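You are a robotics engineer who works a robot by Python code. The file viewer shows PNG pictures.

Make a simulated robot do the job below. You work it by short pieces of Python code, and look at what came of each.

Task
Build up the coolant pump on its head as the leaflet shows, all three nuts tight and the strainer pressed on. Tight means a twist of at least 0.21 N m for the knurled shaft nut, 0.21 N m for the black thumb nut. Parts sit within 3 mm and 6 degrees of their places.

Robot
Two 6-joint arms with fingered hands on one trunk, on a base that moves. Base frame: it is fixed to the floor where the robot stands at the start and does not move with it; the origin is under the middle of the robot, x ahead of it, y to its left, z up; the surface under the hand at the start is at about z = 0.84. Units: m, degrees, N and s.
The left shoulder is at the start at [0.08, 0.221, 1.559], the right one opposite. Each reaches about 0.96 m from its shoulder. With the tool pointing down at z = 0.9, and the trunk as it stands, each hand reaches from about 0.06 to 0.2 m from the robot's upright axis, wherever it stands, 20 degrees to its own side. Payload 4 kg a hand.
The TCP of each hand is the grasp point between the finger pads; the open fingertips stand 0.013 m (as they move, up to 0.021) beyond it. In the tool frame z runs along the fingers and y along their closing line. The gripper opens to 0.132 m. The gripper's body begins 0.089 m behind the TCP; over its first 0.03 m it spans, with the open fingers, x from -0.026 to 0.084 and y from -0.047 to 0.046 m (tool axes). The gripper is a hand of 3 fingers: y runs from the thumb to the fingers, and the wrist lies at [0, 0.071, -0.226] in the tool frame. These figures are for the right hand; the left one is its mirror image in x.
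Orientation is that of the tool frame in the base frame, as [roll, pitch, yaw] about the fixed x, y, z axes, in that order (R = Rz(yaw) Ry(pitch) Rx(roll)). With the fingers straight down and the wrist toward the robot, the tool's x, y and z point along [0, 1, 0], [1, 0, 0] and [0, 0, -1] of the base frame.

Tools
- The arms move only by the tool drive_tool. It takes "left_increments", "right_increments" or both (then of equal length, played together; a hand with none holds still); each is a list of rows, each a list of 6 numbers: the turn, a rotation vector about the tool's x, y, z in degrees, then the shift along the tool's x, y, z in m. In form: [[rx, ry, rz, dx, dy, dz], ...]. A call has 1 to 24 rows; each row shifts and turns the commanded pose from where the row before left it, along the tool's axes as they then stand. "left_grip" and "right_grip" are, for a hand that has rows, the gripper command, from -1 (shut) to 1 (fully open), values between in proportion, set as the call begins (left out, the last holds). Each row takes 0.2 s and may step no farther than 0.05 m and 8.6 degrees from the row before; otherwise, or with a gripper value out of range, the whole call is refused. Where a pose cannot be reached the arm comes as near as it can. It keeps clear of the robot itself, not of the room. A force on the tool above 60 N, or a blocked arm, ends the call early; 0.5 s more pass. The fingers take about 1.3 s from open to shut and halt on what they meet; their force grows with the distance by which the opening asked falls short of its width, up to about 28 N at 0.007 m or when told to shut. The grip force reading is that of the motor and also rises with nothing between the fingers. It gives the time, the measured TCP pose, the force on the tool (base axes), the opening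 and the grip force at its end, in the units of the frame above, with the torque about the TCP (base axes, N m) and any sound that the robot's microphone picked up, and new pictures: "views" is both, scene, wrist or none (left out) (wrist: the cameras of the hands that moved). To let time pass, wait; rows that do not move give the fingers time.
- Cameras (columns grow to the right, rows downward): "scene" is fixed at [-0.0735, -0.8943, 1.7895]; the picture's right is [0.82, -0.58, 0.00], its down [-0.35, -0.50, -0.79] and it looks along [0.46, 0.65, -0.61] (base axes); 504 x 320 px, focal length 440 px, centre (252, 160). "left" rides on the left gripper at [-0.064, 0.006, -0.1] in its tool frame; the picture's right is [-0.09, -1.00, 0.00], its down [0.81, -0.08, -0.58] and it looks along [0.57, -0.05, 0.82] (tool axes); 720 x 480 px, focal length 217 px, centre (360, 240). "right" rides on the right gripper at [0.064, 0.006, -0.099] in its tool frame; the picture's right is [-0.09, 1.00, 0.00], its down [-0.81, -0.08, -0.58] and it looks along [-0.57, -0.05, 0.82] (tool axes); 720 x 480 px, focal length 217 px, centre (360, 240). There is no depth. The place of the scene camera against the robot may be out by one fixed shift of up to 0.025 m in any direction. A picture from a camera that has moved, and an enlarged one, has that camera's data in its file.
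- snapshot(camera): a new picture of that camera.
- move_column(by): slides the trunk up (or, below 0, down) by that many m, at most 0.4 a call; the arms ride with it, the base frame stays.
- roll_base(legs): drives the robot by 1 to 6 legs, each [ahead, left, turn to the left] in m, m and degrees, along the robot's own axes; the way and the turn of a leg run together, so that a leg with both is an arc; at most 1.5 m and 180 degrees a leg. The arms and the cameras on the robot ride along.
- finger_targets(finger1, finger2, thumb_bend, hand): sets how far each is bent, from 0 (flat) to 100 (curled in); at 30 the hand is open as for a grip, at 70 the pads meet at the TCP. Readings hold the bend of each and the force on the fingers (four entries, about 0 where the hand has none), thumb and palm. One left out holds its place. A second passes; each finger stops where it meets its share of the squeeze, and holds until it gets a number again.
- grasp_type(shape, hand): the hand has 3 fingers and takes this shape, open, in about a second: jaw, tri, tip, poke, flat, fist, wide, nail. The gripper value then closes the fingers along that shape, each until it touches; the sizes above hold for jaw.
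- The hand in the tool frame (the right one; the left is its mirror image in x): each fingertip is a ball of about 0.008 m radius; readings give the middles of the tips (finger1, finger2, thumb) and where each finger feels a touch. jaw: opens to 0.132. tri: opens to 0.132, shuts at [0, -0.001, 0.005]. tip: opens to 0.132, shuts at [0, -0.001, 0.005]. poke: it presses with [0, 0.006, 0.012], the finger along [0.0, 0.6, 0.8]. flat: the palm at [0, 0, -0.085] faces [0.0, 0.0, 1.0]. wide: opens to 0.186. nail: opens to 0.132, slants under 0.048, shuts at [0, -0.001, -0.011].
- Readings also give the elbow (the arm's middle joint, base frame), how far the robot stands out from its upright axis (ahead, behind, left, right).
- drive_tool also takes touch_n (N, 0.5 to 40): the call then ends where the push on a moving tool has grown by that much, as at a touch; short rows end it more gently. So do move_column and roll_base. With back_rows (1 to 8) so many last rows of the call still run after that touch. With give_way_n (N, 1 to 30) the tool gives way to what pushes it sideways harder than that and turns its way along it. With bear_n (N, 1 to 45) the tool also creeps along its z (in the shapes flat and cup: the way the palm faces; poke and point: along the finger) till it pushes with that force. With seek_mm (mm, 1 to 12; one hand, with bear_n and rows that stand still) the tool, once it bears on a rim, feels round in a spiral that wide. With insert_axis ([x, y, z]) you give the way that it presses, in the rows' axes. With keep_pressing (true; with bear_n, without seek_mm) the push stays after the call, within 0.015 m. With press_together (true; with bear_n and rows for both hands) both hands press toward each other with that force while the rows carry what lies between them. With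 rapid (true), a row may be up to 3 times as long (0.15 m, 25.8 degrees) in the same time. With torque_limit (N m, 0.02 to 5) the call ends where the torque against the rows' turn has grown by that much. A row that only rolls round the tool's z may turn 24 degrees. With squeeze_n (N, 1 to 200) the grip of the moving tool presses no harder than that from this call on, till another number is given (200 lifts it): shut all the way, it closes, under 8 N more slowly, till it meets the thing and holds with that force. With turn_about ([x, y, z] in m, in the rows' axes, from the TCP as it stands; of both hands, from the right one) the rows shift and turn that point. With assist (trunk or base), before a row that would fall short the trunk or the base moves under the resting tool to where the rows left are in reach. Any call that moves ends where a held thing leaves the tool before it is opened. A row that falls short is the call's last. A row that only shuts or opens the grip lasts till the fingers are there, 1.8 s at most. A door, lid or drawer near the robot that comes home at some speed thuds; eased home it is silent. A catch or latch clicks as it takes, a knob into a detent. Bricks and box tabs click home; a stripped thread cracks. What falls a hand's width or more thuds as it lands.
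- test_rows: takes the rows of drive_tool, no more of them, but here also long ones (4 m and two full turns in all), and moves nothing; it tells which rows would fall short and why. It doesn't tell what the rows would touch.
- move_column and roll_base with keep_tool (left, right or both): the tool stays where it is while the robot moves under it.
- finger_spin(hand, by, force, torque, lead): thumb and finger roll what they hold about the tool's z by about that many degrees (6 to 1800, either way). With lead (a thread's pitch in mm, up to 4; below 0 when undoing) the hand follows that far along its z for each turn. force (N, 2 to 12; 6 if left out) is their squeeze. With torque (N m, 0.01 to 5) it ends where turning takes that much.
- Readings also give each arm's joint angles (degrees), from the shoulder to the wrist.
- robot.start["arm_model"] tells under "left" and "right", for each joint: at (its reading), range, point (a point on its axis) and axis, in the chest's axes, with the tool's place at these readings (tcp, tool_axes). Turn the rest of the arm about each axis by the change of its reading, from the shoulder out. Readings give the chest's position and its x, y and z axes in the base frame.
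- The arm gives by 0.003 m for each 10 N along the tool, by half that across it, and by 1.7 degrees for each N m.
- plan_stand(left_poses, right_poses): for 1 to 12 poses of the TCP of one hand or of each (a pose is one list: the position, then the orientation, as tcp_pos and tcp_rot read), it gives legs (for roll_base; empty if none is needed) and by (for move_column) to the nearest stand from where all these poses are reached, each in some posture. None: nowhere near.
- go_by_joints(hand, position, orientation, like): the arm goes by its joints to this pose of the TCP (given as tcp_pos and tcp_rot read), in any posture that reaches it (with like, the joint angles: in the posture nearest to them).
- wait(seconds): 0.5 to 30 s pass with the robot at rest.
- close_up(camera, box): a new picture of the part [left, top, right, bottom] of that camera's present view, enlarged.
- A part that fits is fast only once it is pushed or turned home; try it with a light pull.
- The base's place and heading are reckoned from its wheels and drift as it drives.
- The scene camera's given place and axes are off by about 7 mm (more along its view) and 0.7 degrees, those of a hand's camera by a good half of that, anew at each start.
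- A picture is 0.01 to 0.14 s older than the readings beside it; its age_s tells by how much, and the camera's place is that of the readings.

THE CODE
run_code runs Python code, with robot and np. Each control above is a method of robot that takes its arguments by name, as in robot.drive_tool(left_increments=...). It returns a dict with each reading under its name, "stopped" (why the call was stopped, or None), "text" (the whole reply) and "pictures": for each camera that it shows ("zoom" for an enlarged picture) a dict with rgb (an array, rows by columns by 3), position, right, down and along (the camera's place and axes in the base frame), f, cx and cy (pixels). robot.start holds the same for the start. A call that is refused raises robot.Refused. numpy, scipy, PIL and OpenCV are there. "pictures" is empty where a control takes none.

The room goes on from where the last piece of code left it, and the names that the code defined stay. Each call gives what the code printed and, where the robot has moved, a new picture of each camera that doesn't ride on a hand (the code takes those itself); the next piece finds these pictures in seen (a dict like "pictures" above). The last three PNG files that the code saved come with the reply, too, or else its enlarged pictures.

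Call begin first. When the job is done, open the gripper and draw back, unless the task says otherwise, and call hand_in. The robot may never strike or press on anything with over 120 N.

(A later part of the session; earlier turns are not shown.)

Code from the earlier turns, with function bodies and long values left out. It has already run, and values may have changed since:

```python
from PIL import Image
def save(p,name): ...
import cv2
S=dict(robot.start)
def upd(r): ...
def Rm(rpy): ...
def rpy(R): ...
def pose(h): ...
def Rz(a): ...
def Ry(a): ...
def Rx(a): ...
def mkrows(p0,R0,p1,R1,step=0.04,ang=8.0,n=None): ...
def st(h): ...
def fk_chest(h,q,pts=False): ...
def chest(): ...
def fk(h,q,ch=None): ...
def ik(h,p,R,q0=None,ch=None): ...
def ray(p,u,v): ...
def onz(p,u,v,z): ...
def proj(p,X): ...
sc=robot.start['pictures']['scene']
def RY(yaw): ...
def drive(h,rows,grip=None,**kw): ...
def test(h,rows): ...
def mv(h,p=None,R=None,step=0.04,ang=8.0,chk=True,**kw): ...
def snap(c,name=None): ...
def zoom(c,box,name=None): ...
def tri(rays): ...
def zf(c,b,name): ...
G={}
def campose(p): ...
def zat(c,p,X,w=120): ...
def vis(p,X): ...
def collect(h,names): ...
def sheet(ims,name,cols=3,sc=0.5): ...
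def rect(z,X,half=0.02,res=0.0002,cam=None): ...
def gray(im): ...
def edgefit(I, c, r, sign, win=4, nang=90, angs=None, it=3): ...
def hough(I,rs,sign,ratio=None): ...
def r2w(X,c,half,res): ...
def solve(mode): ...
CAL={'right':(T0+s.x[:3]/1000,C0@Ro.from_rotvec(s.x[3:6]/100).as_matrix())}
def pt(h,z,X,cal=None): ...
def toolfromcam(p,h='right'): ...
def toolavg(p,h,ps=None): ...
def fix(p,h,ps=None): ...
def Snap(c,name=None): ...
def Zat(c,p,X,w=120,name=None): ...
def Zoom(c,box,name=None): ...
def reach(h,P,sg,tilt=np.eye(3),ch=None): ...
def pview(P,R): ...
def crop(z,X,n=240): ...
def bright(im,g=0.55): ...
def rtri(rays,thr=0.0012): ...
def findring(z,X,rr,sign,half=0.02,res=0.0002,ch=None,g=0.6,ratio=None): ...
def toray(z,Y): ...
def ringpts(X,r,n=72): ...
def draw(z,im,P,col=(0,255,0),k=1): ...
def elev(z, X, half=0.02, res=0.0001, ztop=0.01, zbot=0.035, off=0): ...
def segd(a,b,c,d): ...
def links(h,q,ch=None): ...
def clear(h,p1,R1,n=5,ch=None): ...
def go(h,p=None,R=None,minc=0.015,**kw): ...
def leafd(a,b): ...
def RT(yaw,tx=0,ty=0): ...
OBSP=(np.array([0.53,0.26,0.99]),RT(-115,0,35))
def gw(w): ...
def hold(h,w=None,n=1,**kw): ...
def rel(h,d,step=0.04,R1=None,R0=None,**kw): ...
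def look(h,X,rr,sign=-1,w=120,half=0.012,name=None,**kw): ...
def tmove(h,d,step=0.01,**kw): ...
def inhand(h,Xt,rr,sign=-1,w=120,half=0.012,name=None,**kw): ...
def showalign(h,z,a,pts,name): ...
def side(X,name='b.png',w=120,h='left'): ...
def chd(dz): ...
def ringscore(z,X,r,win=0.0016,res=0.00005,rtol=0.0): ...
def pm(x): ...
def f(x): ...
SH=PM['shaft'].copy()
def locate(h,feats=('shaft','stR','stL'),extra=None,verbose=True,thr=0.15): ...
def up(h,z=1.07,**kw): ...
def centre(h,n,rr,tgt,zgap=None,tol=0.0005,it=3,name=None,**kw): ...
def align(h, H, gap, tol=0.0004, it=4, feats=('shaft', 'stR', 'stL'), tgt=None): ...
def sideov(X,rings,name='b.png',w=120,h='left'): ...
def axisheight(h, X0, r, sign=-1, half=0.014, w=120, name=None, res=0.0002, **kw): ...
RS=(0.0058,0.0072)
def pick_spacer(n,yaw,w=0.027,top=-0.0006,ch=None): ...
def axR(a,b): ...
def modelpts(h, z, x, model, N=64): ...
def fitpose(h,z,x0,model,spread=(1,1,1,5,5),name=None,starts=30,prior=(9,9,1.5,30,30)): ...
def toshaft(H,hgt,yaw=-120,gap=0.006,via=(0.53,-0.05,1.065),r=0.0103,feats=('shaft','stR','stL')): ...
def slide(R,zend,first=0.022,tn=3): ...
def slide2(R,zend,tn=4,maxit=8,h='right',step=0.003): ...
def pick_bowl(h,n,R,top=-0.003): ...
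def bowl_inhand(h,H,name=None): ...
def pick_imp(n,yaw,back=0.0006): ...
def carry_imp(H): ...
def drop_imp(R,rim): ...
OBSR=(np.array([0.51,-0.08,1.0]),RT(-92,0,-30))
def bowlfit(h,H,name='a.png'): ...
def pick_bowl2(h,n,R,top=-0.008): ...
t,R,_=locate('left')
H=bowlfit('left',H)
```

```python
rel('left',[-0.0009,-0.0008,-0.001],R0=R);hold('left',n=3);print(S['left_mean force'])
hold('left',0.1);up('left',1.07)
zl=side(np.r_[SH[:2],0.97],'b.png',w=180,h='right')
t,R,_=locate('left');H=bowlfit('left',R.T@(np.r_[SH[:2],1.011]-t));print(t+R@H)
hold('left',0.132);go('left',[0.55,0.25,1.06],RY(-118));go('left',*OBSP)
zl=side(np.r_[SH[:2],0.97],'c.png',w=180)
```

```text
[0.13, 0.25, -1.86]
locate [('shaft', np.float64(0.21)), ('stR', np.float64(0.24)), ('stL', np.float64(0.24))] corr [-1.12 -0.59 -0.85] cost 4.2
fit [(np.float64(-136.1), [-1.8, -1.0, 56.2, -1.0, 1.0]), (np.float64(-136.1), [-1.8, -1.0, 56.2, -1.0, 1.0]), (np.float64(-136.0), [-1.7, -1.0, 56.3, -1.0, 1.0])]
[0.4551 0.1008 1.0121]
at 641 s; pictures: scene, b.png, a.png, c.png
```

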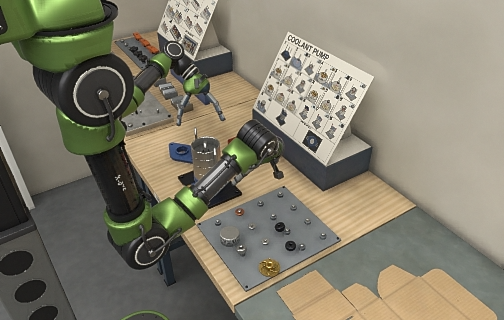

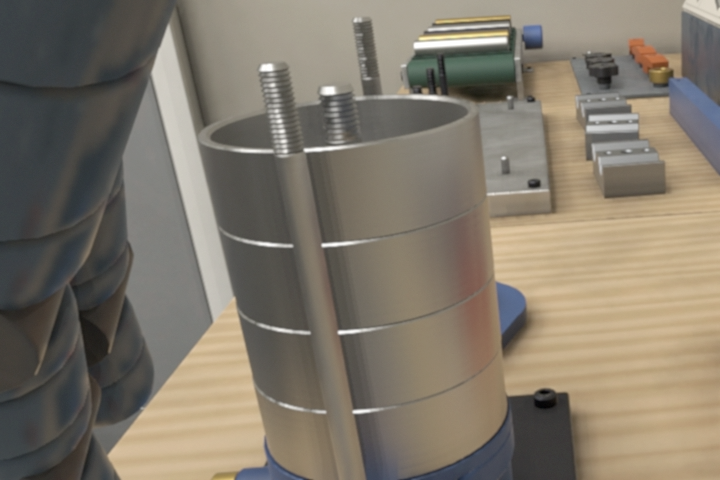

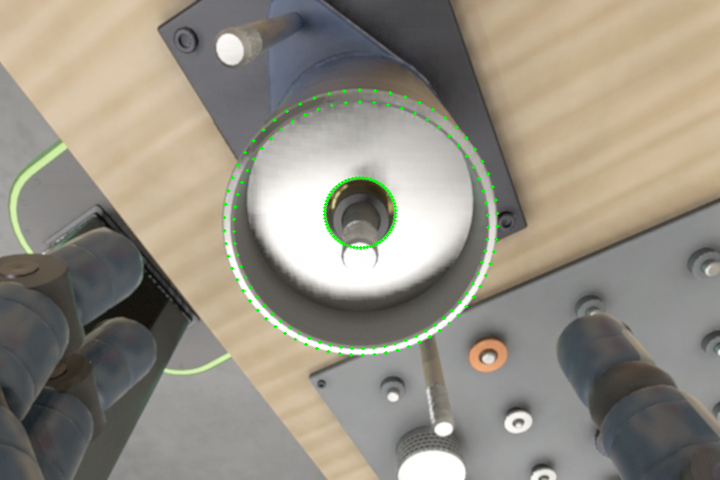

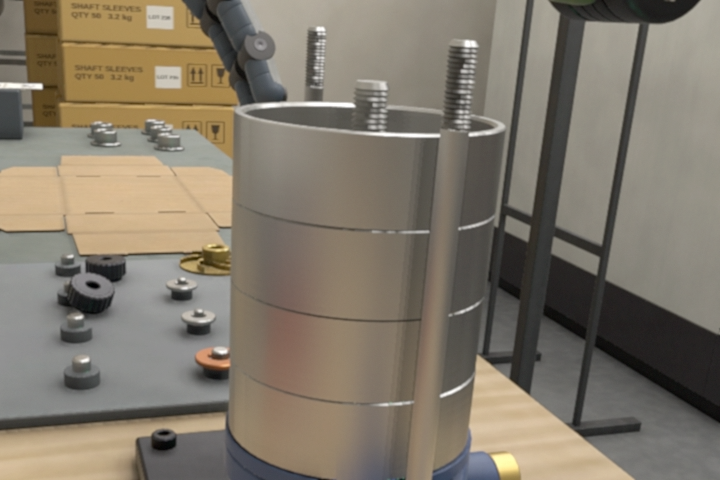

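```python
go('right',[0.50,-0.15,1.0],RY(-115));drive('right',[[0]*6],grip=gw(0.028),squeeze_n=4)
n='imp4';R=RY(-125)
go('right',G[n]+[0.002,0,0.07],R);go('right',G[n]+[0.002,0,0.035],R,step=0.02);st('right')
Y,z,a=look('right',G[n],RS,w=150,name='a.png')
Z=Y-[0,0,0.0102];im=rect(z,Z,0.032,0.0001).copy()
for r_ in(0.0105,0.018,0.0185): cv2.circle(im,(320,320),int(r_/0.0001),(0,255,0),1)
for a_ in range(0,360,10):
    d=np.array([-np.sin(np.radians(a_)),-np.cos(np.radians(a_))]);p0=(320+d*180).astype(int);p1=(320+d*(195 if a_%30 else 215)).astype(int);cv2.line(im,tuple(map(int,p0)),tuple(map(int,p1)),(255,0,0),1)
    if a_%30==0: cv2.putText(im,str(a_),tuple(map(int,320+d*230-[12,-4])),0,0.45,(255,0,0))
Image.fromarray(im).save('b.png')
```

```text
right pos [ 0.4085 -0.2861  0.9009] rot [-179.6, 0.0, -125.5] F [0.3, -0.2, -1.0] T [-0.04, 0.02, 0.0] w 0.0263 gf 0.0 J [5.0, -17.3, 0.0, 117.3, -21.1, -65.2, -146.7] stop None
seen [ 0.4047 -0.2867  0.8662] r 0.0064 e 0.43 in tool [ 2.7268  1.7995 34.5953] tilt [ 0.32 -0.2 ]
at 648 s; pictures: scene, a.png, b.png
```

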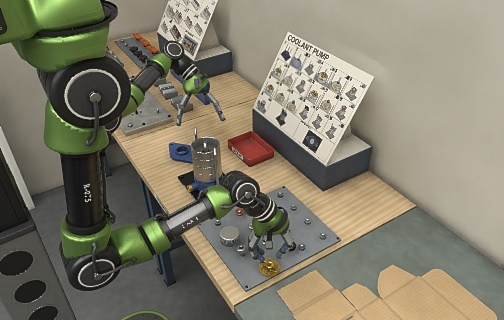

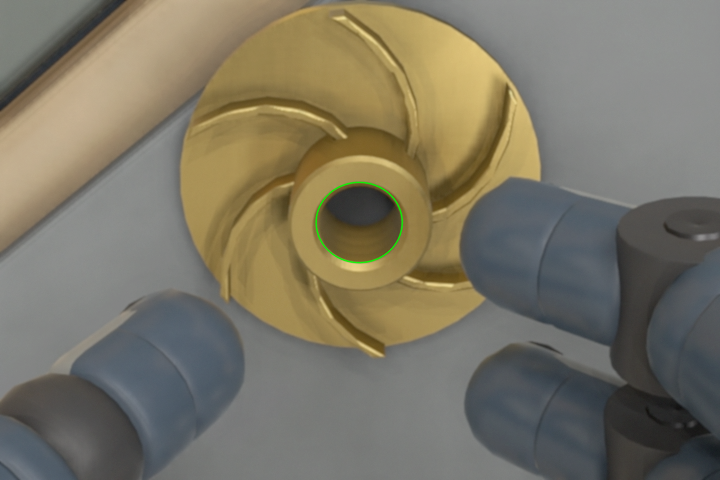

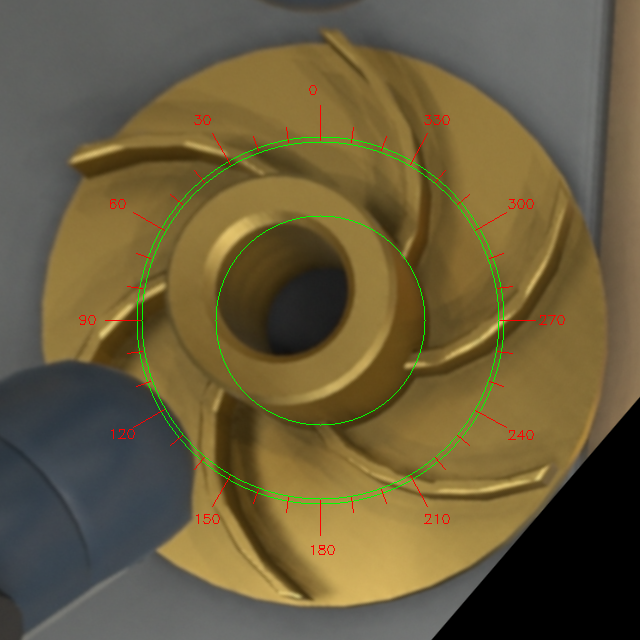

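```python
G[n]=Y
hold('right',0.021);mv('right',pose('right')[0]-[0,0,0.012],RY(-123))
e=centre('right',n,(0.006,0.0068),[0,0.002],zgap=0.016,tol=0.0005,it=4)
r=tmove('right',[0,0,0.018],step=0.0015,touch_n=2.5);st('right');print(S['right_fingertips'],S['right_touch'],S['right_finger forces'])
r=drive('right',[[0]*6]*4,bear_n=3);st('right');print(S['right_fingertips'],S['right_touch'],S['right_finger forces'],S['right_mean force'])
Y,z,a=look('right',G[n],(0.006,0.0068),name='a.png')
zl=side(G[n],'b.png');zs=zat('scene',sc,G[n]+[0,0,0.0],84);save(zs,'c.png')
```

```text
seen [ 0.4053 -0.2862  0.8662] r 0.0064 e 0.36 in tool [ 3.7577  1.8017 22.5693] tilt [-0.11  0.09]
seen [ 0.4049 -0.287   0.8662] r 0.0064 e 0.43 in tool [ 0.3858  1.441  17.3512] tilt [-0.1   0.01]
seen [ 0.4056 -0.2873  0.8662] r 0.0064 e 0.27 in tool [ 0.1723  2.7245 15.0416] tilt [-0.12  0.07]
seen [ 0.4055 -0.2872  0.8662] r 0.0064 e 0.40 in tool [-0.0205  2.7192 15.4991] tilt [-0.06  0.03]
!! stopped in row 12 (right hand): the force on the tool changed by as much as was asked; the commanded pose now lies on the row's line, as far along as the tool got
STOPPED stopped in row 12 (right hand): the force on the tool changed by as much as was asked; the commanded pose now lies on the row's line, as far along as the tool got
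right pos [ 0.4069 -0.2888  0.8687] rot [180.0, 0.0, -122.8] F [0.7, -0.5, 2.5] T [-0.03, -0.02, -0.02] w 0.0205 gf 0.0 J [6.4, -17.7, 0.0, 112.5, -19.3, -59.4, -149.0] stop stopped in row 12 (right hand): the force on the tool changed by as much as was asked; the commanded pose now lies on the row's line, as far along as the tool got
[[0.0126, 0.0191, 0.0059], [-0.0118, 0.0181, 0.0045], [-0.0002, -0.0193, 0.0047]] [None, None, [-0.002, -0.0211, 0.0144]] [0.0, 0.1, 0.0, 0.0, 1.3, 0.1]
right pos [ 0.4072 -0.2886  0.8686] rot [180.0, 0.0, -122.9] F [-1.9, -0.6, 4.8] T [0.03, 0.02, -0.02] w 0.02 gf 0.1 J [6.4, -17.5, 0.0, 112.3, -19.4, -59.4, -148.9] stop None
[[0.0114, 0.0198, 0.0046], [-0.0118, 0.0191, 0.0052], [-0.0002, -0.0193, 0.0047]] [None, [-0.0078, 0.0185, 0.0147], [-0.0024, -0.0216, 0.0152]] [0.3, 2.3, 0.1, 0.0, 1.5, 0.0] [-0.55, -0.48, 3.32]
seen [ 0.4053 -0.287   0.8662] r 0.0064 e 0.29 in tool [-0.2613  1.4075  2.587 ] tilt [-0.06  0.02]
at 656 s; pictures: scene, a.png, b.png, c.png
```

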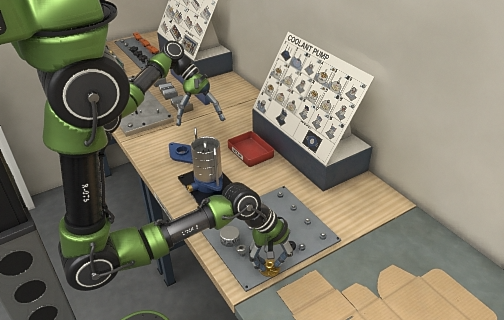

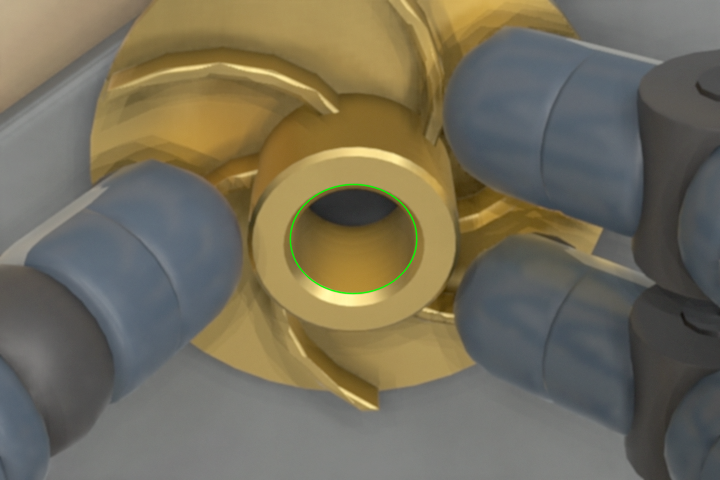

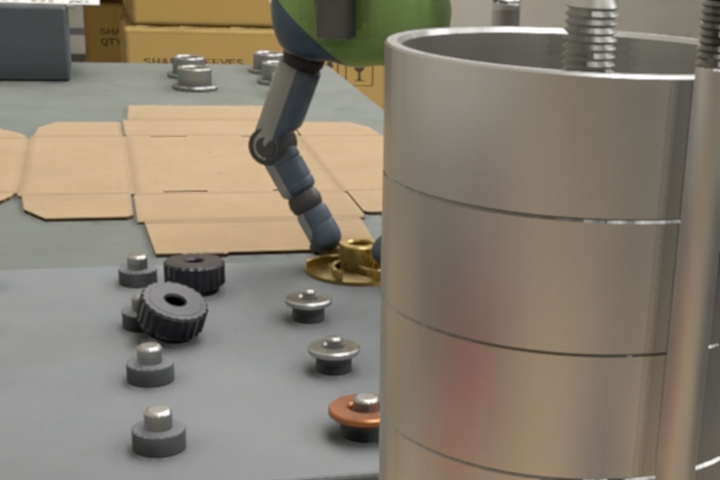

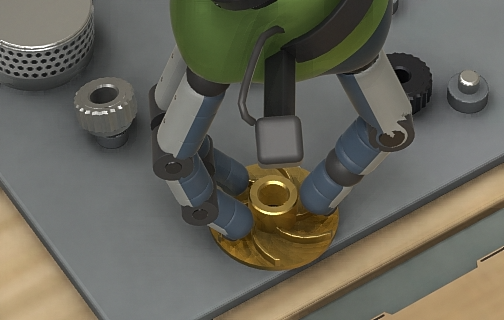

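```python
r=drive('right',[[0]*6]*3,grip=-1,squeeze_n=4,bear_n=3);st('right');print(S['right_fingertips'],S['right_touch'],S['right_finger forces'],S['right_mean force'])
Y,z,a=look('right',G[n],(0.006,0.0068),name='a.png')
tmove('right',[0,0,-0.004],step=0.002);upd(robot.wait(seconds=2));st('right');print(S['right_finger forces'],S['right_fingertips'],S.get('right_touch'),S['right_mean force'])
H,z,a=inhand('right',[0,0.002,0.0026],(0.006,0.0068),name='b.png')
zs=zat('scene',sc,G[n]+[0,0,0.0],84);save(zs,'c.png')
```

```text
right pos [ 0.4069 -0.2894  0.8689] rot [180.0, 0.0, -122.8] F [1.2, -1.2, 2.6] T [0.03, 0.03, -0.01] w 0.0134 gf 4.4 J [6.4, -17.5, 0.0, 112.4, -19.4, -59.4, -148.9] stop None
[[0.0121, 0.0136, 0.0045], [-0.012, 0.0155, 0.0043], [-0.0007, -0.0158, 0.004]] [[0.0057, 0.0084, 0.0069], [-0.0069, 0.0111, 0.0095], [-0.0011, -0.0103, 0.0058]] [1.5, 3.8, 0.0, 0.1, 5.2, 0.0] [-0.14, 0.02, 3.38]
seen [ 0.4054 -0.2875  0.8662] r 0.0064 e 0.28 in tool [-0.1661  1.3358  2.705 ] tilt [-0.05  0.04]
right pos [ 0.405  -0.2879  0.8718] rot [180.0, 0.0, -122.8] F [0.2, 0.9, 2.1] T [-0.02, -0.04, 0.02] w 0.0106 gf 3.8 J [6.4, -17.6, 0.0, 113.0, -19.2, -60.0, -149.2] stop None
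[1.3, 2.0, 0.0, 0.1, 2.3, 0.0] [[0.012, 0.0112, 0.005], [-0.0119, 0.0123, 0.0052], [0.0002, -0.0128, 0.0038]] [[0.0075, 0.009, 0.0091], [-0.0079, 0.0105, 0.0106], [-0.0005, -0.0082, 0.0092]] [-0.18, -0.09, 2.65]
seen [ 0.4023 -0.288   0.8696] r 0.0061 e 0.24 in tool [2.1773 2.2251 2.5988] tilt [-0.04  0.07]
at 660 s; pictures: scene, a.png, b.png, c.png
```

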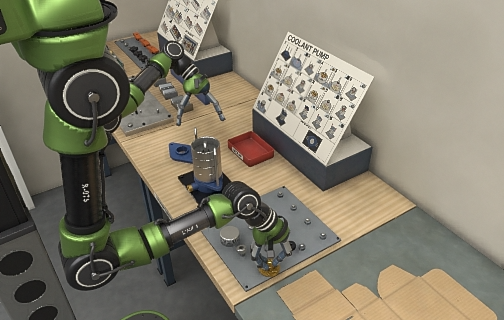

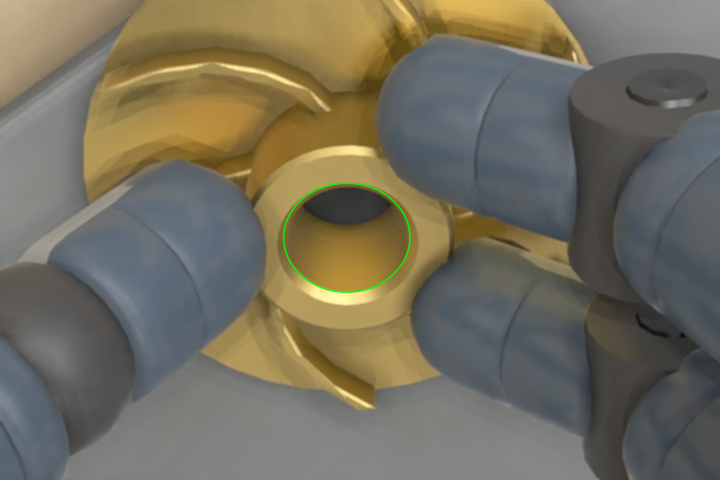

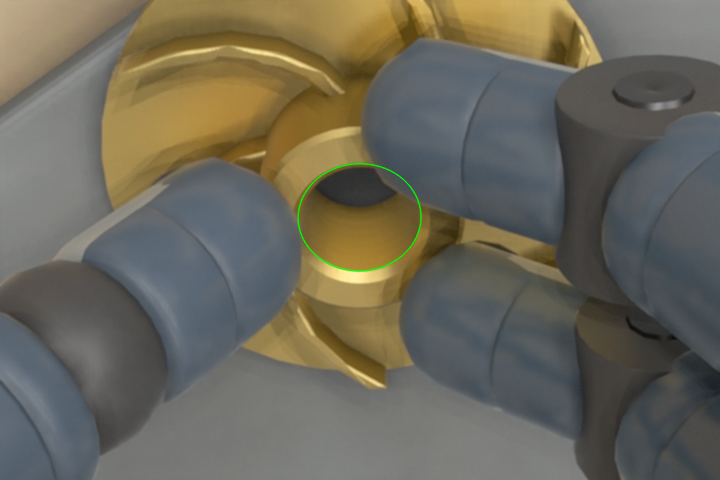

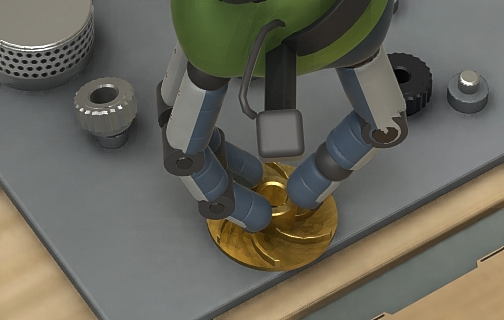

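```python
hold('right',0.024);tmove('right',[0,0,-0.012]);hold('right',0.032)
e=centre('right',n,(0.006,0.0068),[0,0.001],zgap=0.012,tol=0.0006,it=2)
r=tmove('right',[0,0,0.018],step=0.0015,touch_n=2.5)
r=drive('right',[[0]*6]*4,bear_n=3);st('right');print(S['right_fingertips'],S['right_touch'],S['right_finger forces'],S['right_mean force'])
Y,z,a=look('right',G[n],(0.006,0.0068),name='a.png',w=150)
tmove('right',[0,0,-0.02])
upd(robot.grasp_type(shape='nail',hand='right'))
for w in(0.066,0.060,0.056,0.052,0.048,0.044):
    hold('right',w);print(w,S['right_gripper_width'],S['right_fingertips'])
upd(robot.grasp_type(shape='tip',hand='right'))
for b in((70,50),(75,45),(80,40),(85,35),(90,30)):
    upd(robot.finger_targets(finger1=b[0],finger2=b[0],thumb_bend=b[1],hand='right'));print(b,S['right_fingertips'])
```

```text
seen [ 0.4038 -0.2869  0.8662] r 0.0064 e 0.32 in tool [-0.9129  2.028  18.1687] tilt [-0.07  0.06]
seen [ 0.404  -0.2869  0.8662] r 0.0064 e 0.35 in tool [ 0.3673  1.7413 11.4786] tilt [-0.07  0.02]
!! stopped in row 10 (right hand): the force on the tool changed by as much as was asked; the commanded pose now lies on the row's line, as far along as the tool got
STOPPED stopped in row 10 (right hand): the force on the tool changed by as much as was asked; the commanded pose now lies on the row's line, as far along as the tool got
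right pos [ 0.4049 -0.288   0.8686] rot [180.0, 0.0, -122.8] F [1.1, 0.0, 4.5] T [0.04, 0.01, -0.02] w 0.0303 gf 0.1 J [6.2, -17.8, 0.0, 112.5, -19.5, -59.2, -148.7] stop None
[[0.0123, 0.0243, 0.0064], [-0.0116, 0.0238, 0.0054], [-0.0003, -0.025, 0.0052]] [[0.0073, 0.0236, 0.0149], [-0.0085, 0.023, 0.0149], [-0.0022, -0.0273, 0.0155]] [1.0, 1.9, 0.0, 0.0, 2.1, 0.0] [0.33, 0.21, 2.72]
seen [ 0.4042 -0.2872  0.8662] r 0.0063 e 0.28 in tool [0.1871 0.6612 2.3425] tilt [ 0.02 -0.03]
0.066 0.066 [[0.0115, 0.0414, 0.0007], [-0.0125, 0.0401, 0.0007], [0.0002, -0.0417, 0.0007]]
0.06 0.063 [[0.0123, 0.0365, 0.0001], [-0.0123, 0.0367, -0.0009], [0.0004, -0.037, -0.0019]]
0.056 0.0575 [[0.0123, 0.0369, -0.004], [-0.0123, 0.036, -0.0033], [0.0, -0.0372, -0.0063]]
0.052 0.0536 [[0.0125, 0.0343, -0.0078], [-0.0115, 0.0336, -0.0068], [0.0012, -0.0343, -0.0089]]
0.048 0.0511 [[0.0122, 0.0326, -0.0085], [-0.012, 0.0331, -0.009], [0.0001, -0.0329, -0.0094]]
0.044 0.0442 [[0.0115, 0.0303, -0.0113], [-0.0126, 0.0297, -0.0121], [-0.0002, -0.0315, -0.0122]]
(70, 50) [[0.0117, 0.0606, 0.0103], [-0.0106, 0.0615, 0.0098], [0.0, -0.0664, 0.0058]]
(75, 45) [[0.0114, 0.0461, 0.0128], [-0.0126, 0.0459, 0.0124], [-0.0011, -0.0646, 0.0052]]
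(80, 40) [[0.0121, 0.0282, 0.012], [-0.0115, 0.0292, 0.0111], [-0.0008, -0.0587, 0.0042]]
(85, 35) [[0.0124, 0.0148, 0.0092], [-0.0118, 0.0152, 0.0095], [-0.0001, -0.067, 0.0042]]
(90, 30) [[0.0113, -0.0007, 0.002], [-0.0125, -0.0012, 0.0016], [0.0005, -0.0665, 0.0063]]
at 685 s; pictures: scene, a.png
```

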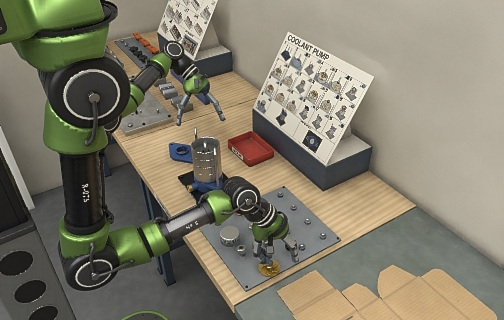

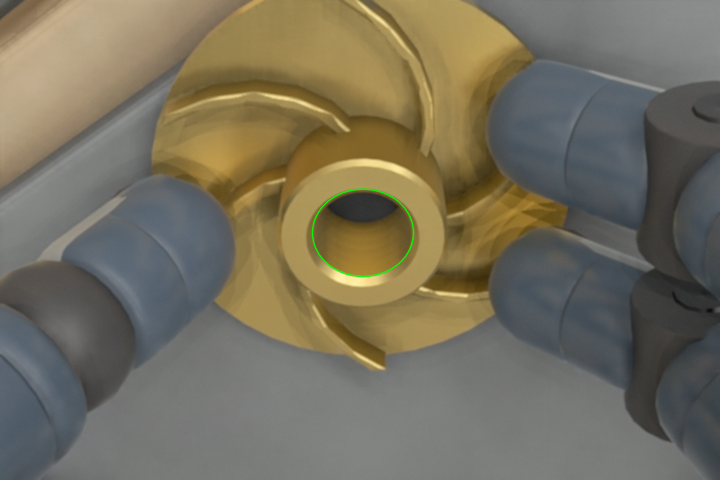

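```python
drive('right',[[0]*6],grip=0.0,squeeze_n=10)
go('right',[0.46,-0.22,1.0],RY(-118));go('right',[0.52,-0.05,1.07],RY(-108));go('right',[0.475,0.09,1.07],RY(-107))
ims=[];FP={}
for b in((70,55),(76,50),(82,45),(88,40),(94,35),(100,30)):
    for i in range(2): upd(robot.finger_targets(finger1=b[0],finger2=b[0],thumb_bend=b[1],hand='right'))
    print(b,S['right_bend'],S['right_fingertips']);FP[b]=np.array(S['right_fingertips'])
    t,R=Snap('right')['tool'];z=side(t+R@[0,-0.015,-0.005],None);im=bright(z['rgb'],0.8).copy()
    for f_ in S['right_fingertips']:
        u,v=proj(z,t+R@f_);cv2.circle(im,(int(u),int(v)),2,(0,255,0),-1)
    ims.append(im[::-1,::-1])
sheet(ims,'a.png',2,0.9)
```

```text
(70, 55) [70.0, 70.0, 55.0] [[0.012, 0.0096, 0.0047], [-0.0114, 0.0073, 0.0048], [-0.0005, -0.034, 0.004]]
(76, 50) [76.0, 76.0, 50.0] [[0.0122, -0.0017, -0.002], [-0.0117, -0.0024, -0.0021], [0.0, -0.0415, 0.0041]]
(82, 45) [82.0, 82.0, 45.0] [[0.0118, -0.0106, -0.0121], [-0.0127, -0.0109, -0.0107], [-0.0004, -0.0505, 0.0036]]
(88, 40) [88.0, 88.0, 40.0] [[0.0127, -0.0168, -0.0223], [-0.0119, -0.0171, -0.022], [-0.0003, -0.0588, 0.0034]]
(94, 35) [94.0, 94.0, 35.0] [[0.0123, -0.0188, -0.0333], [-0.0121, -0.0207, -0.0336], [0.0004, -0.0662, 0.004]]
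(100, 30) [100.0, 100.0, 24.0] [[0.0117, -0.0211, -0.044], [-0.0122, -0.021, -0.0437], [-0.0006, -0.0755, 0.0042]]
at 704 s; pictures: scene, a.png
```

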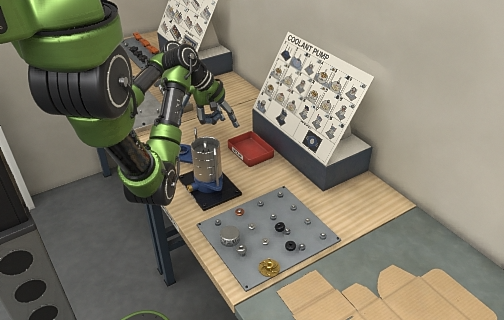

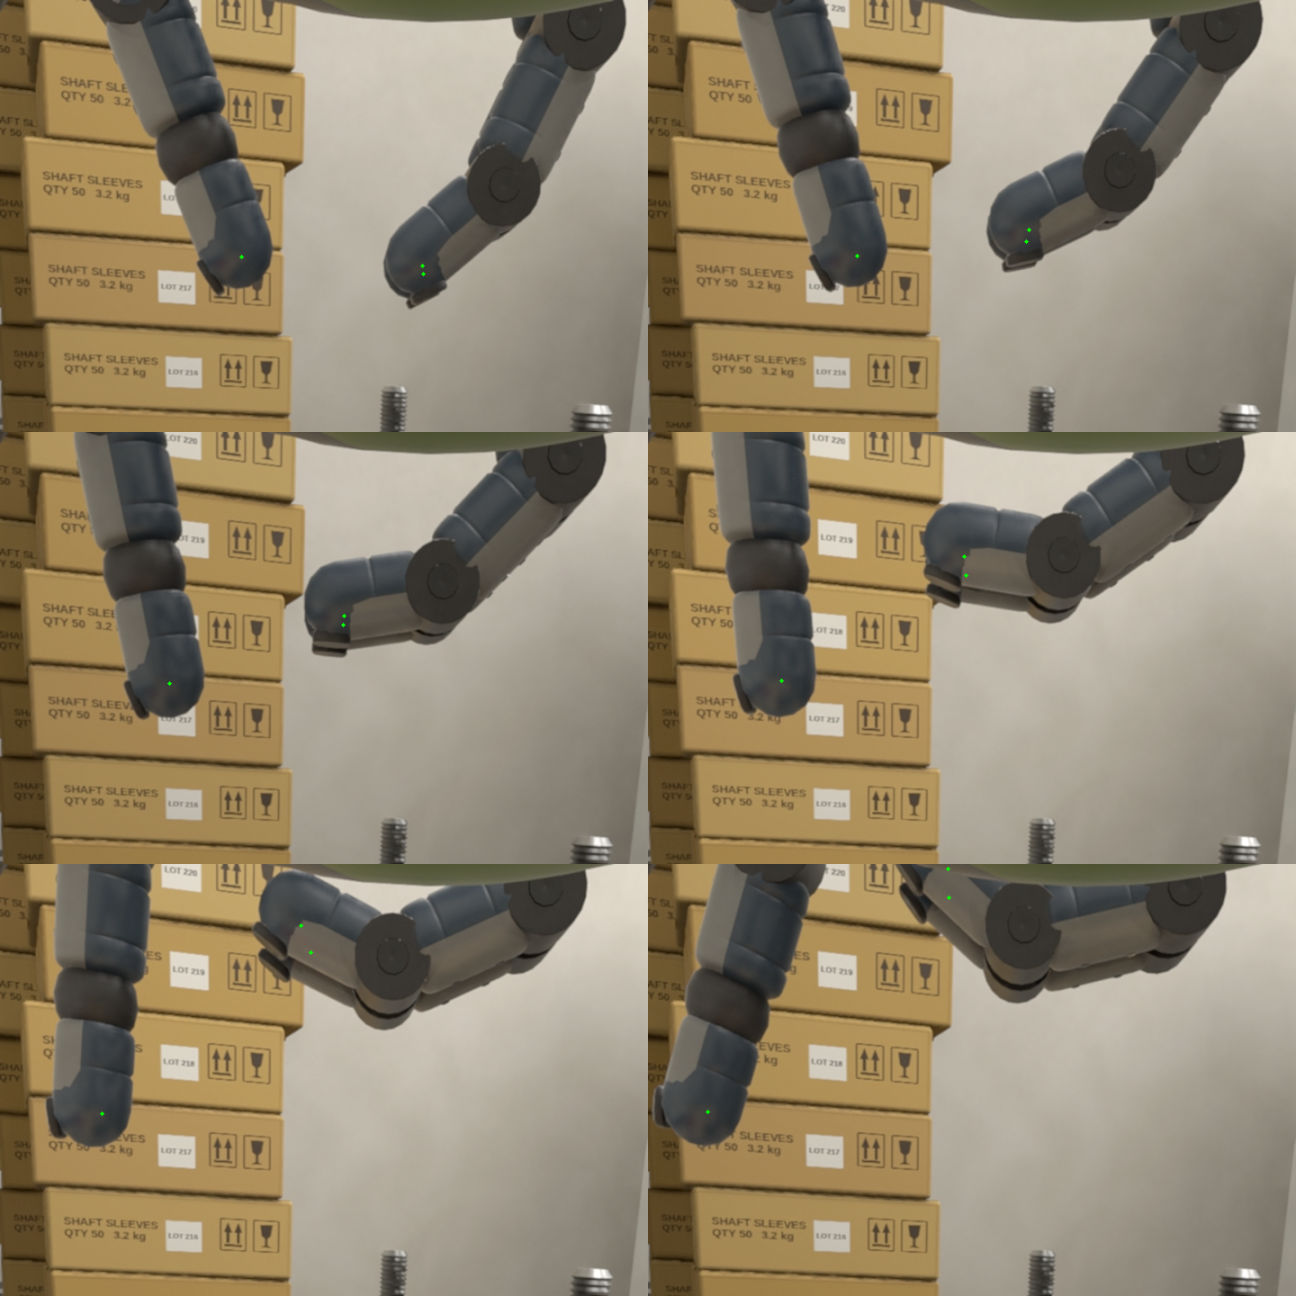

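```python
for i in range(2): upd(robot.finger_targets(finger1=77,finger2=77,thumb_bend=50,hand='right'))
print(S['right_fingertips'])
TH=13.4;wv=np.array([0,np.sin(np.radians(TH)),np.cos(np.radians(TH))]);uv_=np.array([0,wv[2],-wv[1]])
Fm=np.array([0,-0.0035,-0.0035]);Cc=Fm-0.0141*uv_
go('right',[0.52,-0.05,1.07],RY(-110));go('right',[0.46,-0.22,1.0],RY(-120))
R=RT(-123,TH);n='imp4'
go('right',G[n]-R@Cc+[0,0,0.05],R);go('right',G[n]-R@Cc+[0,0,0.02],R,step=0.015)
def servo(h,n,Ct,gap,rr,tol=0.0006,it=4,name=None,**kw):
    for i in range(it):
        Y,z,a=look(h,G[n],rr,name=name,**kw);t,R=z['tool'];d=Y+[0,0,gap]-(t+R@Ct);print('   d',(d*1000).round(2))
        if np.linalg.norm(d[:2])<tol and abs(d[2])<0.0012: break
        rel(h,d,R0=R,step=0.008)
    G[n]=Y;return t,R
t,R=servo('right',n,Cc-0.002*uv_,0.008,(0.006,0.0068))
r=rel('right',[0,0,-0.018],R0=R,step=0.0015,touch_n=2.5);hold('right',n=3);st('right');print(S['right_fingertips'],S['right_touch'],S['right_finger forces'],S['right_mean force'])
Y,z,a=look('right',G[n],(0.006,0.0068),name='a.png');t,R=z['tool'];print('ball depth under top',[(Y[2]-(t+R@f)[2])*1000 for f in S['right_fingertips']])
zs=zat('scene',sc,G[n]+[0,0,0.0],84);save(zs,'c.png')
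```

```text
[[0.0121, -0.011, -0.0167], [-0.0116, -0.0112, -0.0165], [0.0008, -0.0454, 0.0054]]
seen [ 0.4046 -0.2866  0.8662] r 0.0062 e 0.46 in tool [  0.1201 -12.6716  19.5307] tilt [11.42 -7.12]
   d [ -1.51   0.94 -12.28]
seen [ 0.4019 -0.286   0.8662] r 0.0063 e 0.25 in tool [  1.0315 -14.9436   6.3256] tilt [11.39 -7.17]
   d [-2.79  0.61  1.08]
seen [ 0.4023 -0.2861  0.8662] r 0.0062 e 0.21 in tool [ -0.7957 -18.4286   8.5309] tilt [11.38 -7.15]
   d [ 1.49  0.02 -0.24]
seen [ 0.4032 -0.286   0.8662] r 0.0064 e 0.28 in tool [  0.1586 -16.909    8.7125] tilt [11.45 -7.15]
   d [-0.23  0.   -0.77]
!! stopped in row 13 (right hand): the force on the tool changed by as much as was asked; the commanded pose now lies on the row's line, as far along as the tool got
STOPPED stopped in row 13 (right hand): the force on the tool changed by as much as was asked; the commanded pose now lies on the row's line, as far along as the tool got
!! stopped in row 2 (right hand): the held thing left the tool; the commanded pose is now the measured one
right pos [ 0.3889 -0.2767  0.8576] rot [-166.4, 0.2, -123.0] F [0.1, 1.0, 1.4] T [0.0, -0.03, 0.01] w 0.0247 gf 0.8 J [-2.9, -26.6, 0.0, 112.8, -40.7, -46.3, -125.9] stop stopped in row 2 (right hand): the held thing left the tool; the commanded pose is now the measured one
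[[0.0113, -0.0051, -0.0025], [-0.0124, -0.0038, -0.0035], [-0.0001, -0.0417, 0.004]] [[0.0109, -0.0037, 0.0036], None, None] [1.1, 0.1, 0.0, 0.0, 0.0, 0.0] [0.14, -0.4, 0.74]
seen [ 0.4028 -0.2867  0.8662] r 0.0063 e 0.33 in tool [  0.715  -19.3851  -4.5657] tilt [11.34 -7.24]
ball depth under top [np.float64(5.385477058858279), np.float64(4.667385859863038), np.float64(3.0841826261767125)]
at 719 s; pictures: scene, a.png, c.png
```

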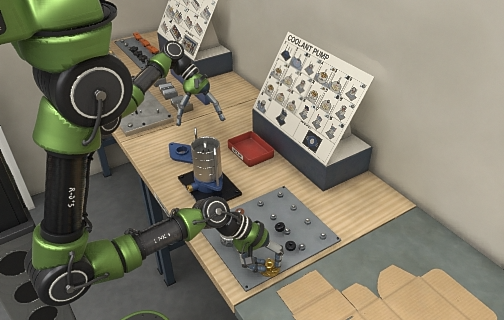

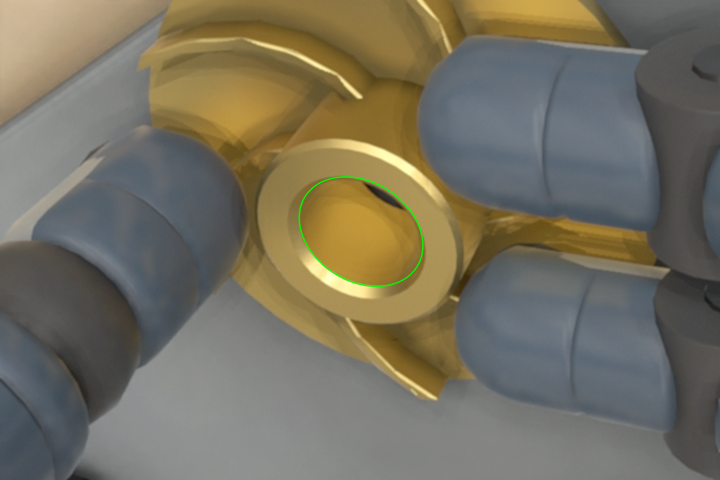

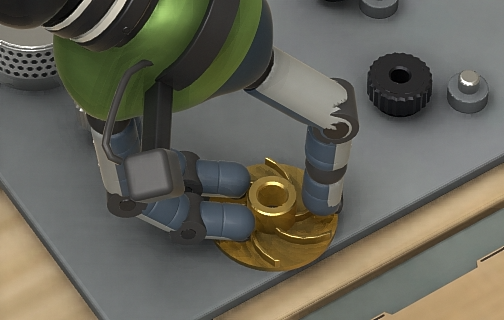

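```python
for i in range(2):
    r=upd(robot.finger_targets(thumb_bend=62,hand='right'));print(r['stopped'],S['right_fingertips'],S['right_touch'],S['right_finger forces'],S['right_contact_force'])
Y,z,a=look('right',G[n],(0.006,0.0068),name='a.png');t,R=z['tool'];H0=R.T@(Y-t)
rel('right',[0,0,0.005],R0=R,step=0.0025);upd(robot.wait(seconds=2));st('right');print(S['right_finger forces'],S['right_fingertips'],S.get('right_touch'),S['right_mean force'])
H,z,a=inhand('right',H0,(0.006,0.0068),name='b.png')
zs=zat('scene',sc,G[n]+[0,0,0.0],84);save(zs,'c.png')
```

```text
None [[0.0119, -0.0042, -0.0031], [-0.0124, -0.0036, -0.0025], [0.0004, -0.0343, 0.0053]] [[0.0072, -0.0079, 0.0046], [-0.0078, -0.0077, 0.0036], [0.0005, -0.035, 0.012]] [2.2, 3.5, 0.0, 0.0, 7.6, 0.1] [0.9, 0.4, 3.7]
None [[0.0117, -0.0024, -0.0043], [-0.0124, -0.0036, -0.0025], [-0.0001, -0.0334, 0.0053]] [[0.0071, -0.0071, 0.0034], [-0.0068, -0.0076, 0.0044], [-0.0001, -0.0327, 0.0107]] [1.6, 4.0, 0.0, 0.0, 10.6, 0.0] [1.5, -0.5, 4.1]
seen [ 0.3997 -0.2848  0.8662] r 0.0063 e 0.27 in tool [  1.7938 -14.7274  -3.8584] tilt [11.89 -7.51]
right pos [ 0.3876 -0.2759  0.8624] rot [-166.4, 0.2, -122.9] F [0.1, -0.7, -1.5] T [0.0, 0.0, 0.01] w 0.0178 gf 7.9 J [-2.9, -26.8, 0.0, 113.7, -40.2, -46.8, -126.5] stop None
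[4.4, 3.5, 0.1, 0.0, 8.2, 0.0] [[0.0121, -0.0031, -0.0019], [-0.012, -0.0026, -0.0015], [-0.0001, -0.0334, 0.0053]] [[0.0068, -0.0076, 0.0044], [-0.0076, -0.0067, 0.0053], [-0.001, -0.0281, 0.0062]] [0.13, -0.1, -0.84]
seen [ 0.3969 -0.2848  0.8693] r 0.0063 e 0.50 in tool [  2.7591 -14.1294  -4.0071] tilt [11.42 -7.16]
at 724 s; pictures: scene, a.png, b.png, c.png
```

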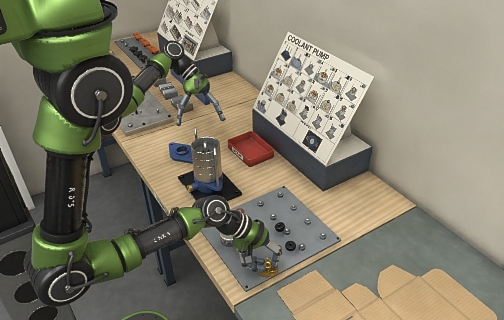

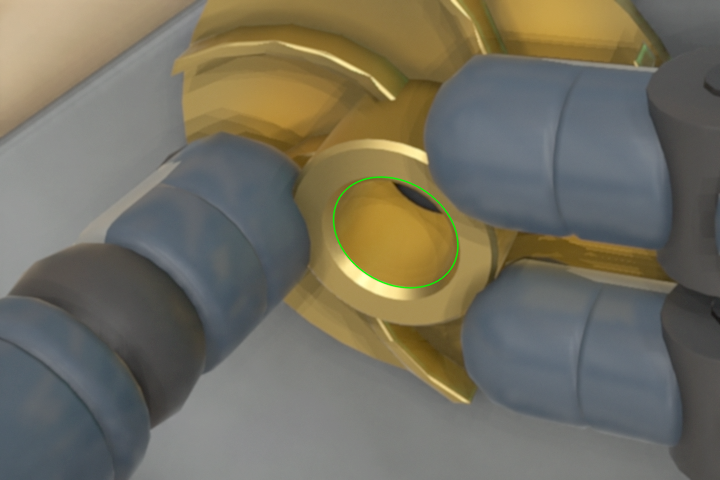

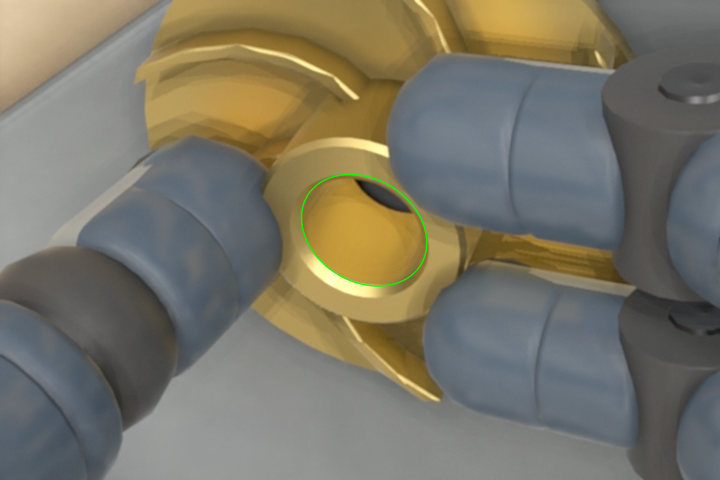

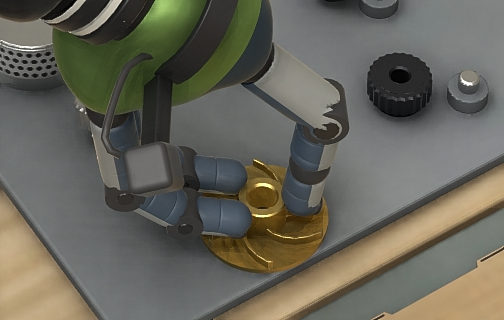

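```python
box=[250,165,370,245]
p=Snap('right');u,v=proj(p,p['tool'][0]+p['tool'][1]@H);box=[int(u-90),int(v-70),int(u+90),int(v+50)]
z0=Zoom('right',box,'a.png');upd(robot.wait(seconds=10));z1=Zoom('right',box,'b.png');print(S['right_finger forces'],S['right_fingertips'],S.get('right_touch'),S['right_mean force'])
for z in(z0,z1):
    t,R=z['tool'];Y,r,e,im=findring(z,t+R@H,(0.006,0.0068),-1,0.012);print(R.T@(Y-t)*1000,r)
```

```text
[4.4, 3.6, 0.1, 0.0, 8.2, 0.0] [[0.0121, -0.0031, -0.0019], [-0.012, -0.0026, -0.0015], [-0.0001, -0.0334, 0.0053]] [[0.0068, -0.0071, 0.0051], [-0.0066, -0.007, 0.0051], [-0.0011, -0.0282, 0.0063]] [-0.01, 0.03, -0.92]
[  2.7739 -14.1608  -3.9995] 0.006277679107748985
[  2.772  -14.137   -4.0053] 0.006269075627819773
at 734 s; pictures: scene, a.png, b.png
```

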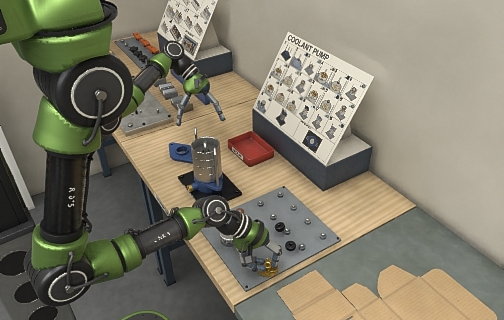

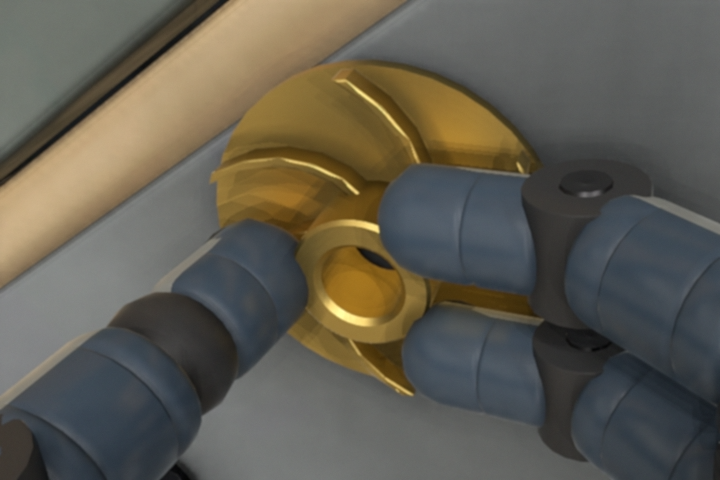

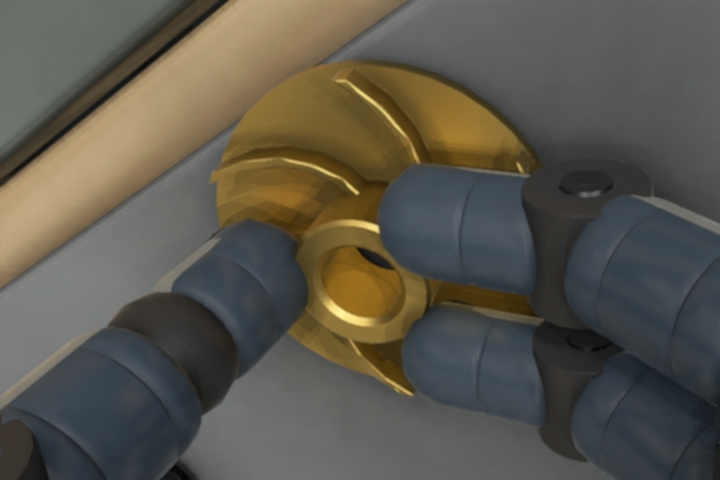

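```python
H=np.array([0.0008,-0.0147,-0.0014])
rel('right',[0,0,0.04],step=0.008)
go('right',[0.45,-0.17,0.96],RT(-118,TH),step=0.02)
go('right',[0.50,-0.04,1.07],RT(-115,TH),step=0.02);st('right')
R=RT(-112,TH);go('right',SH-R@H+[0,0,0.05],R,step=0.015);st('right')
H2,z,a=inhand('right',H,(0.006,0.0068),name='a.png',w=150)
t,R=align('right',H2,0.0165+0.012,tol=0.0008,feats=('stR','stL'));P=t+R@H2
zl=sideov(SH+[0,0,0.012],[(SH,0.0049,(255,0,0)),(P+[0,0,0.0007],0.0105,(0,255,0)),(P-[0,0,0.016],0.028,(0,255,0))])
zs=zat('scene',sc,SH+[0,0,0.01],84);save(zs,'c.png')
```

```text
right pos [ 0.4991 -0.039   1.0713] rot [-166.7, 0.0, -114.7] F [-0.5, -0.6, -1.0] T [0.01, 0.0, 0.04] w 0.0177 gf 7.5 J [-36.9, 6.9, 0.0, 118.9, -45.0, -92.0, -134.2] stop None
right pos [0.4427 0.1053 1.0669] rot [-166.3, 0.2, -112.2] F [0.8, 0.0, -0.9] T [0.03, 0.02, -0.01] w 0.0177 gf 7.3 J [-56.3, 15.2, 0.0, 106.9, -53.4, -100.1, -122.3] stop None
seen [0.4551 0.0992 1.0721] r 0.0064 e 0.44 in tool [  1.3266 -14.6092  -1.4237] tilt [12.67 -5.01]
locate [('stR', np.float64(0.21))] corr [ 0.96 -0.47  0.3 ] cost 1.7
  part-target [ 1.86 -1.41 49.81] tilt [12.7  -5.03]
locate [('stR', np.float64(0.2)), ('stL', np.float64(0.16))] corr [ 1.11 -1.16  0.12] cost 2.9
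  part-target [-2.1  -0.18 29.46] tilt [12.66 -4.94]
locate [('stR', np.float64(0.2)), ('stL', np.float64(0.16))] corr [ 0.66 -0.6   0.89] cost 2.2
  part-target [ 0.43 -0.1  28.27] tilt [12.61 -4.99]
at 745 s; pictures: scene, a.png, b.png, c.png
```

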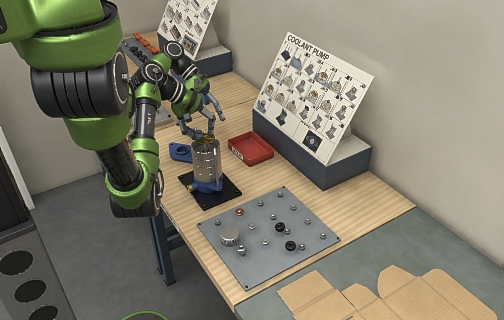

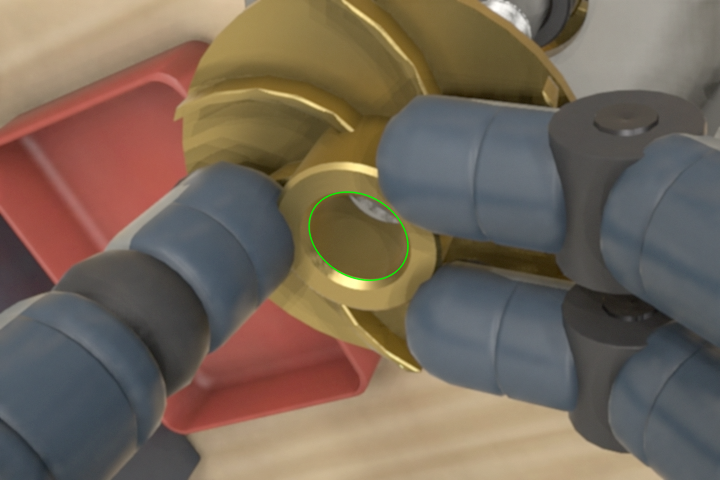

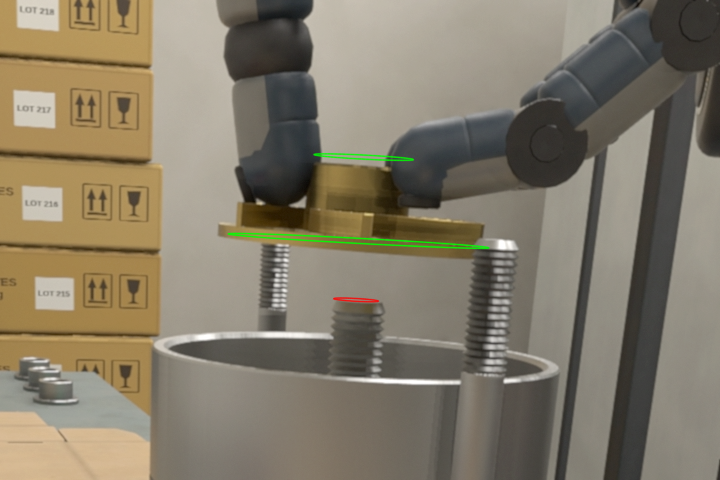

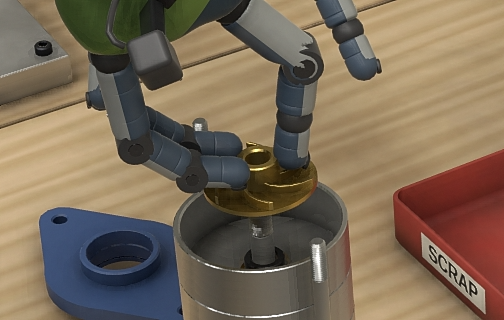

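```python
Tc=CAL['right'][0];H3=Tc+(H2-Tc)*1.014+[0,-0.0004,0];print(H3)
t,R,_=locate('right',('stR','stL'));R1=RT(-112,11.3);P=t+R@H3
rel('right',(np.r_[SH[:2],P[2]-0.003]-R1@H3)-t,R0=R,R1=R1)
t,R=align('right',H3,0.016+0.006,tol=0.0006,feats=('stR','stL'));P=t+R@H3
zl=sideov(SH+[0,0,0.012],[(SH,0.0049,(255,0,0)),(P+[0,0,0.0007],0.0105,(0,255,0)),(P-[0,0,0.016],0.028,(0,255,0))])
zs=zat('scene',sc,SH+[0,0,0.01],84);save(zs,'c.png')
```

```text
[ 0.0004 -0.0153  0.0001]
locate [('stR', np.float64(0.2)), ('stL', np.float64(0.16))] corr [ 0.66 -0.6   0.89] cost 2.2
locate [('stR', np.float64(0.2)), ('stL', np.float64(0.16))] corr [ 0.64 -0.48 -0.08] cost 1.0
  part-target [ 0.11 -0.28 24.4 ] tilt [10.59 -4.  ]
locate [('stR', np.float64(0.21)), ('stL', np.float64(0.17))] corr [ 0.11 -0.86  1.22] cost 2.7
  part-target [ 0.06  0.47 21.54] tilt [10.49 -4.03]
at 746 s; pictures: scene, b.png, c.png
```

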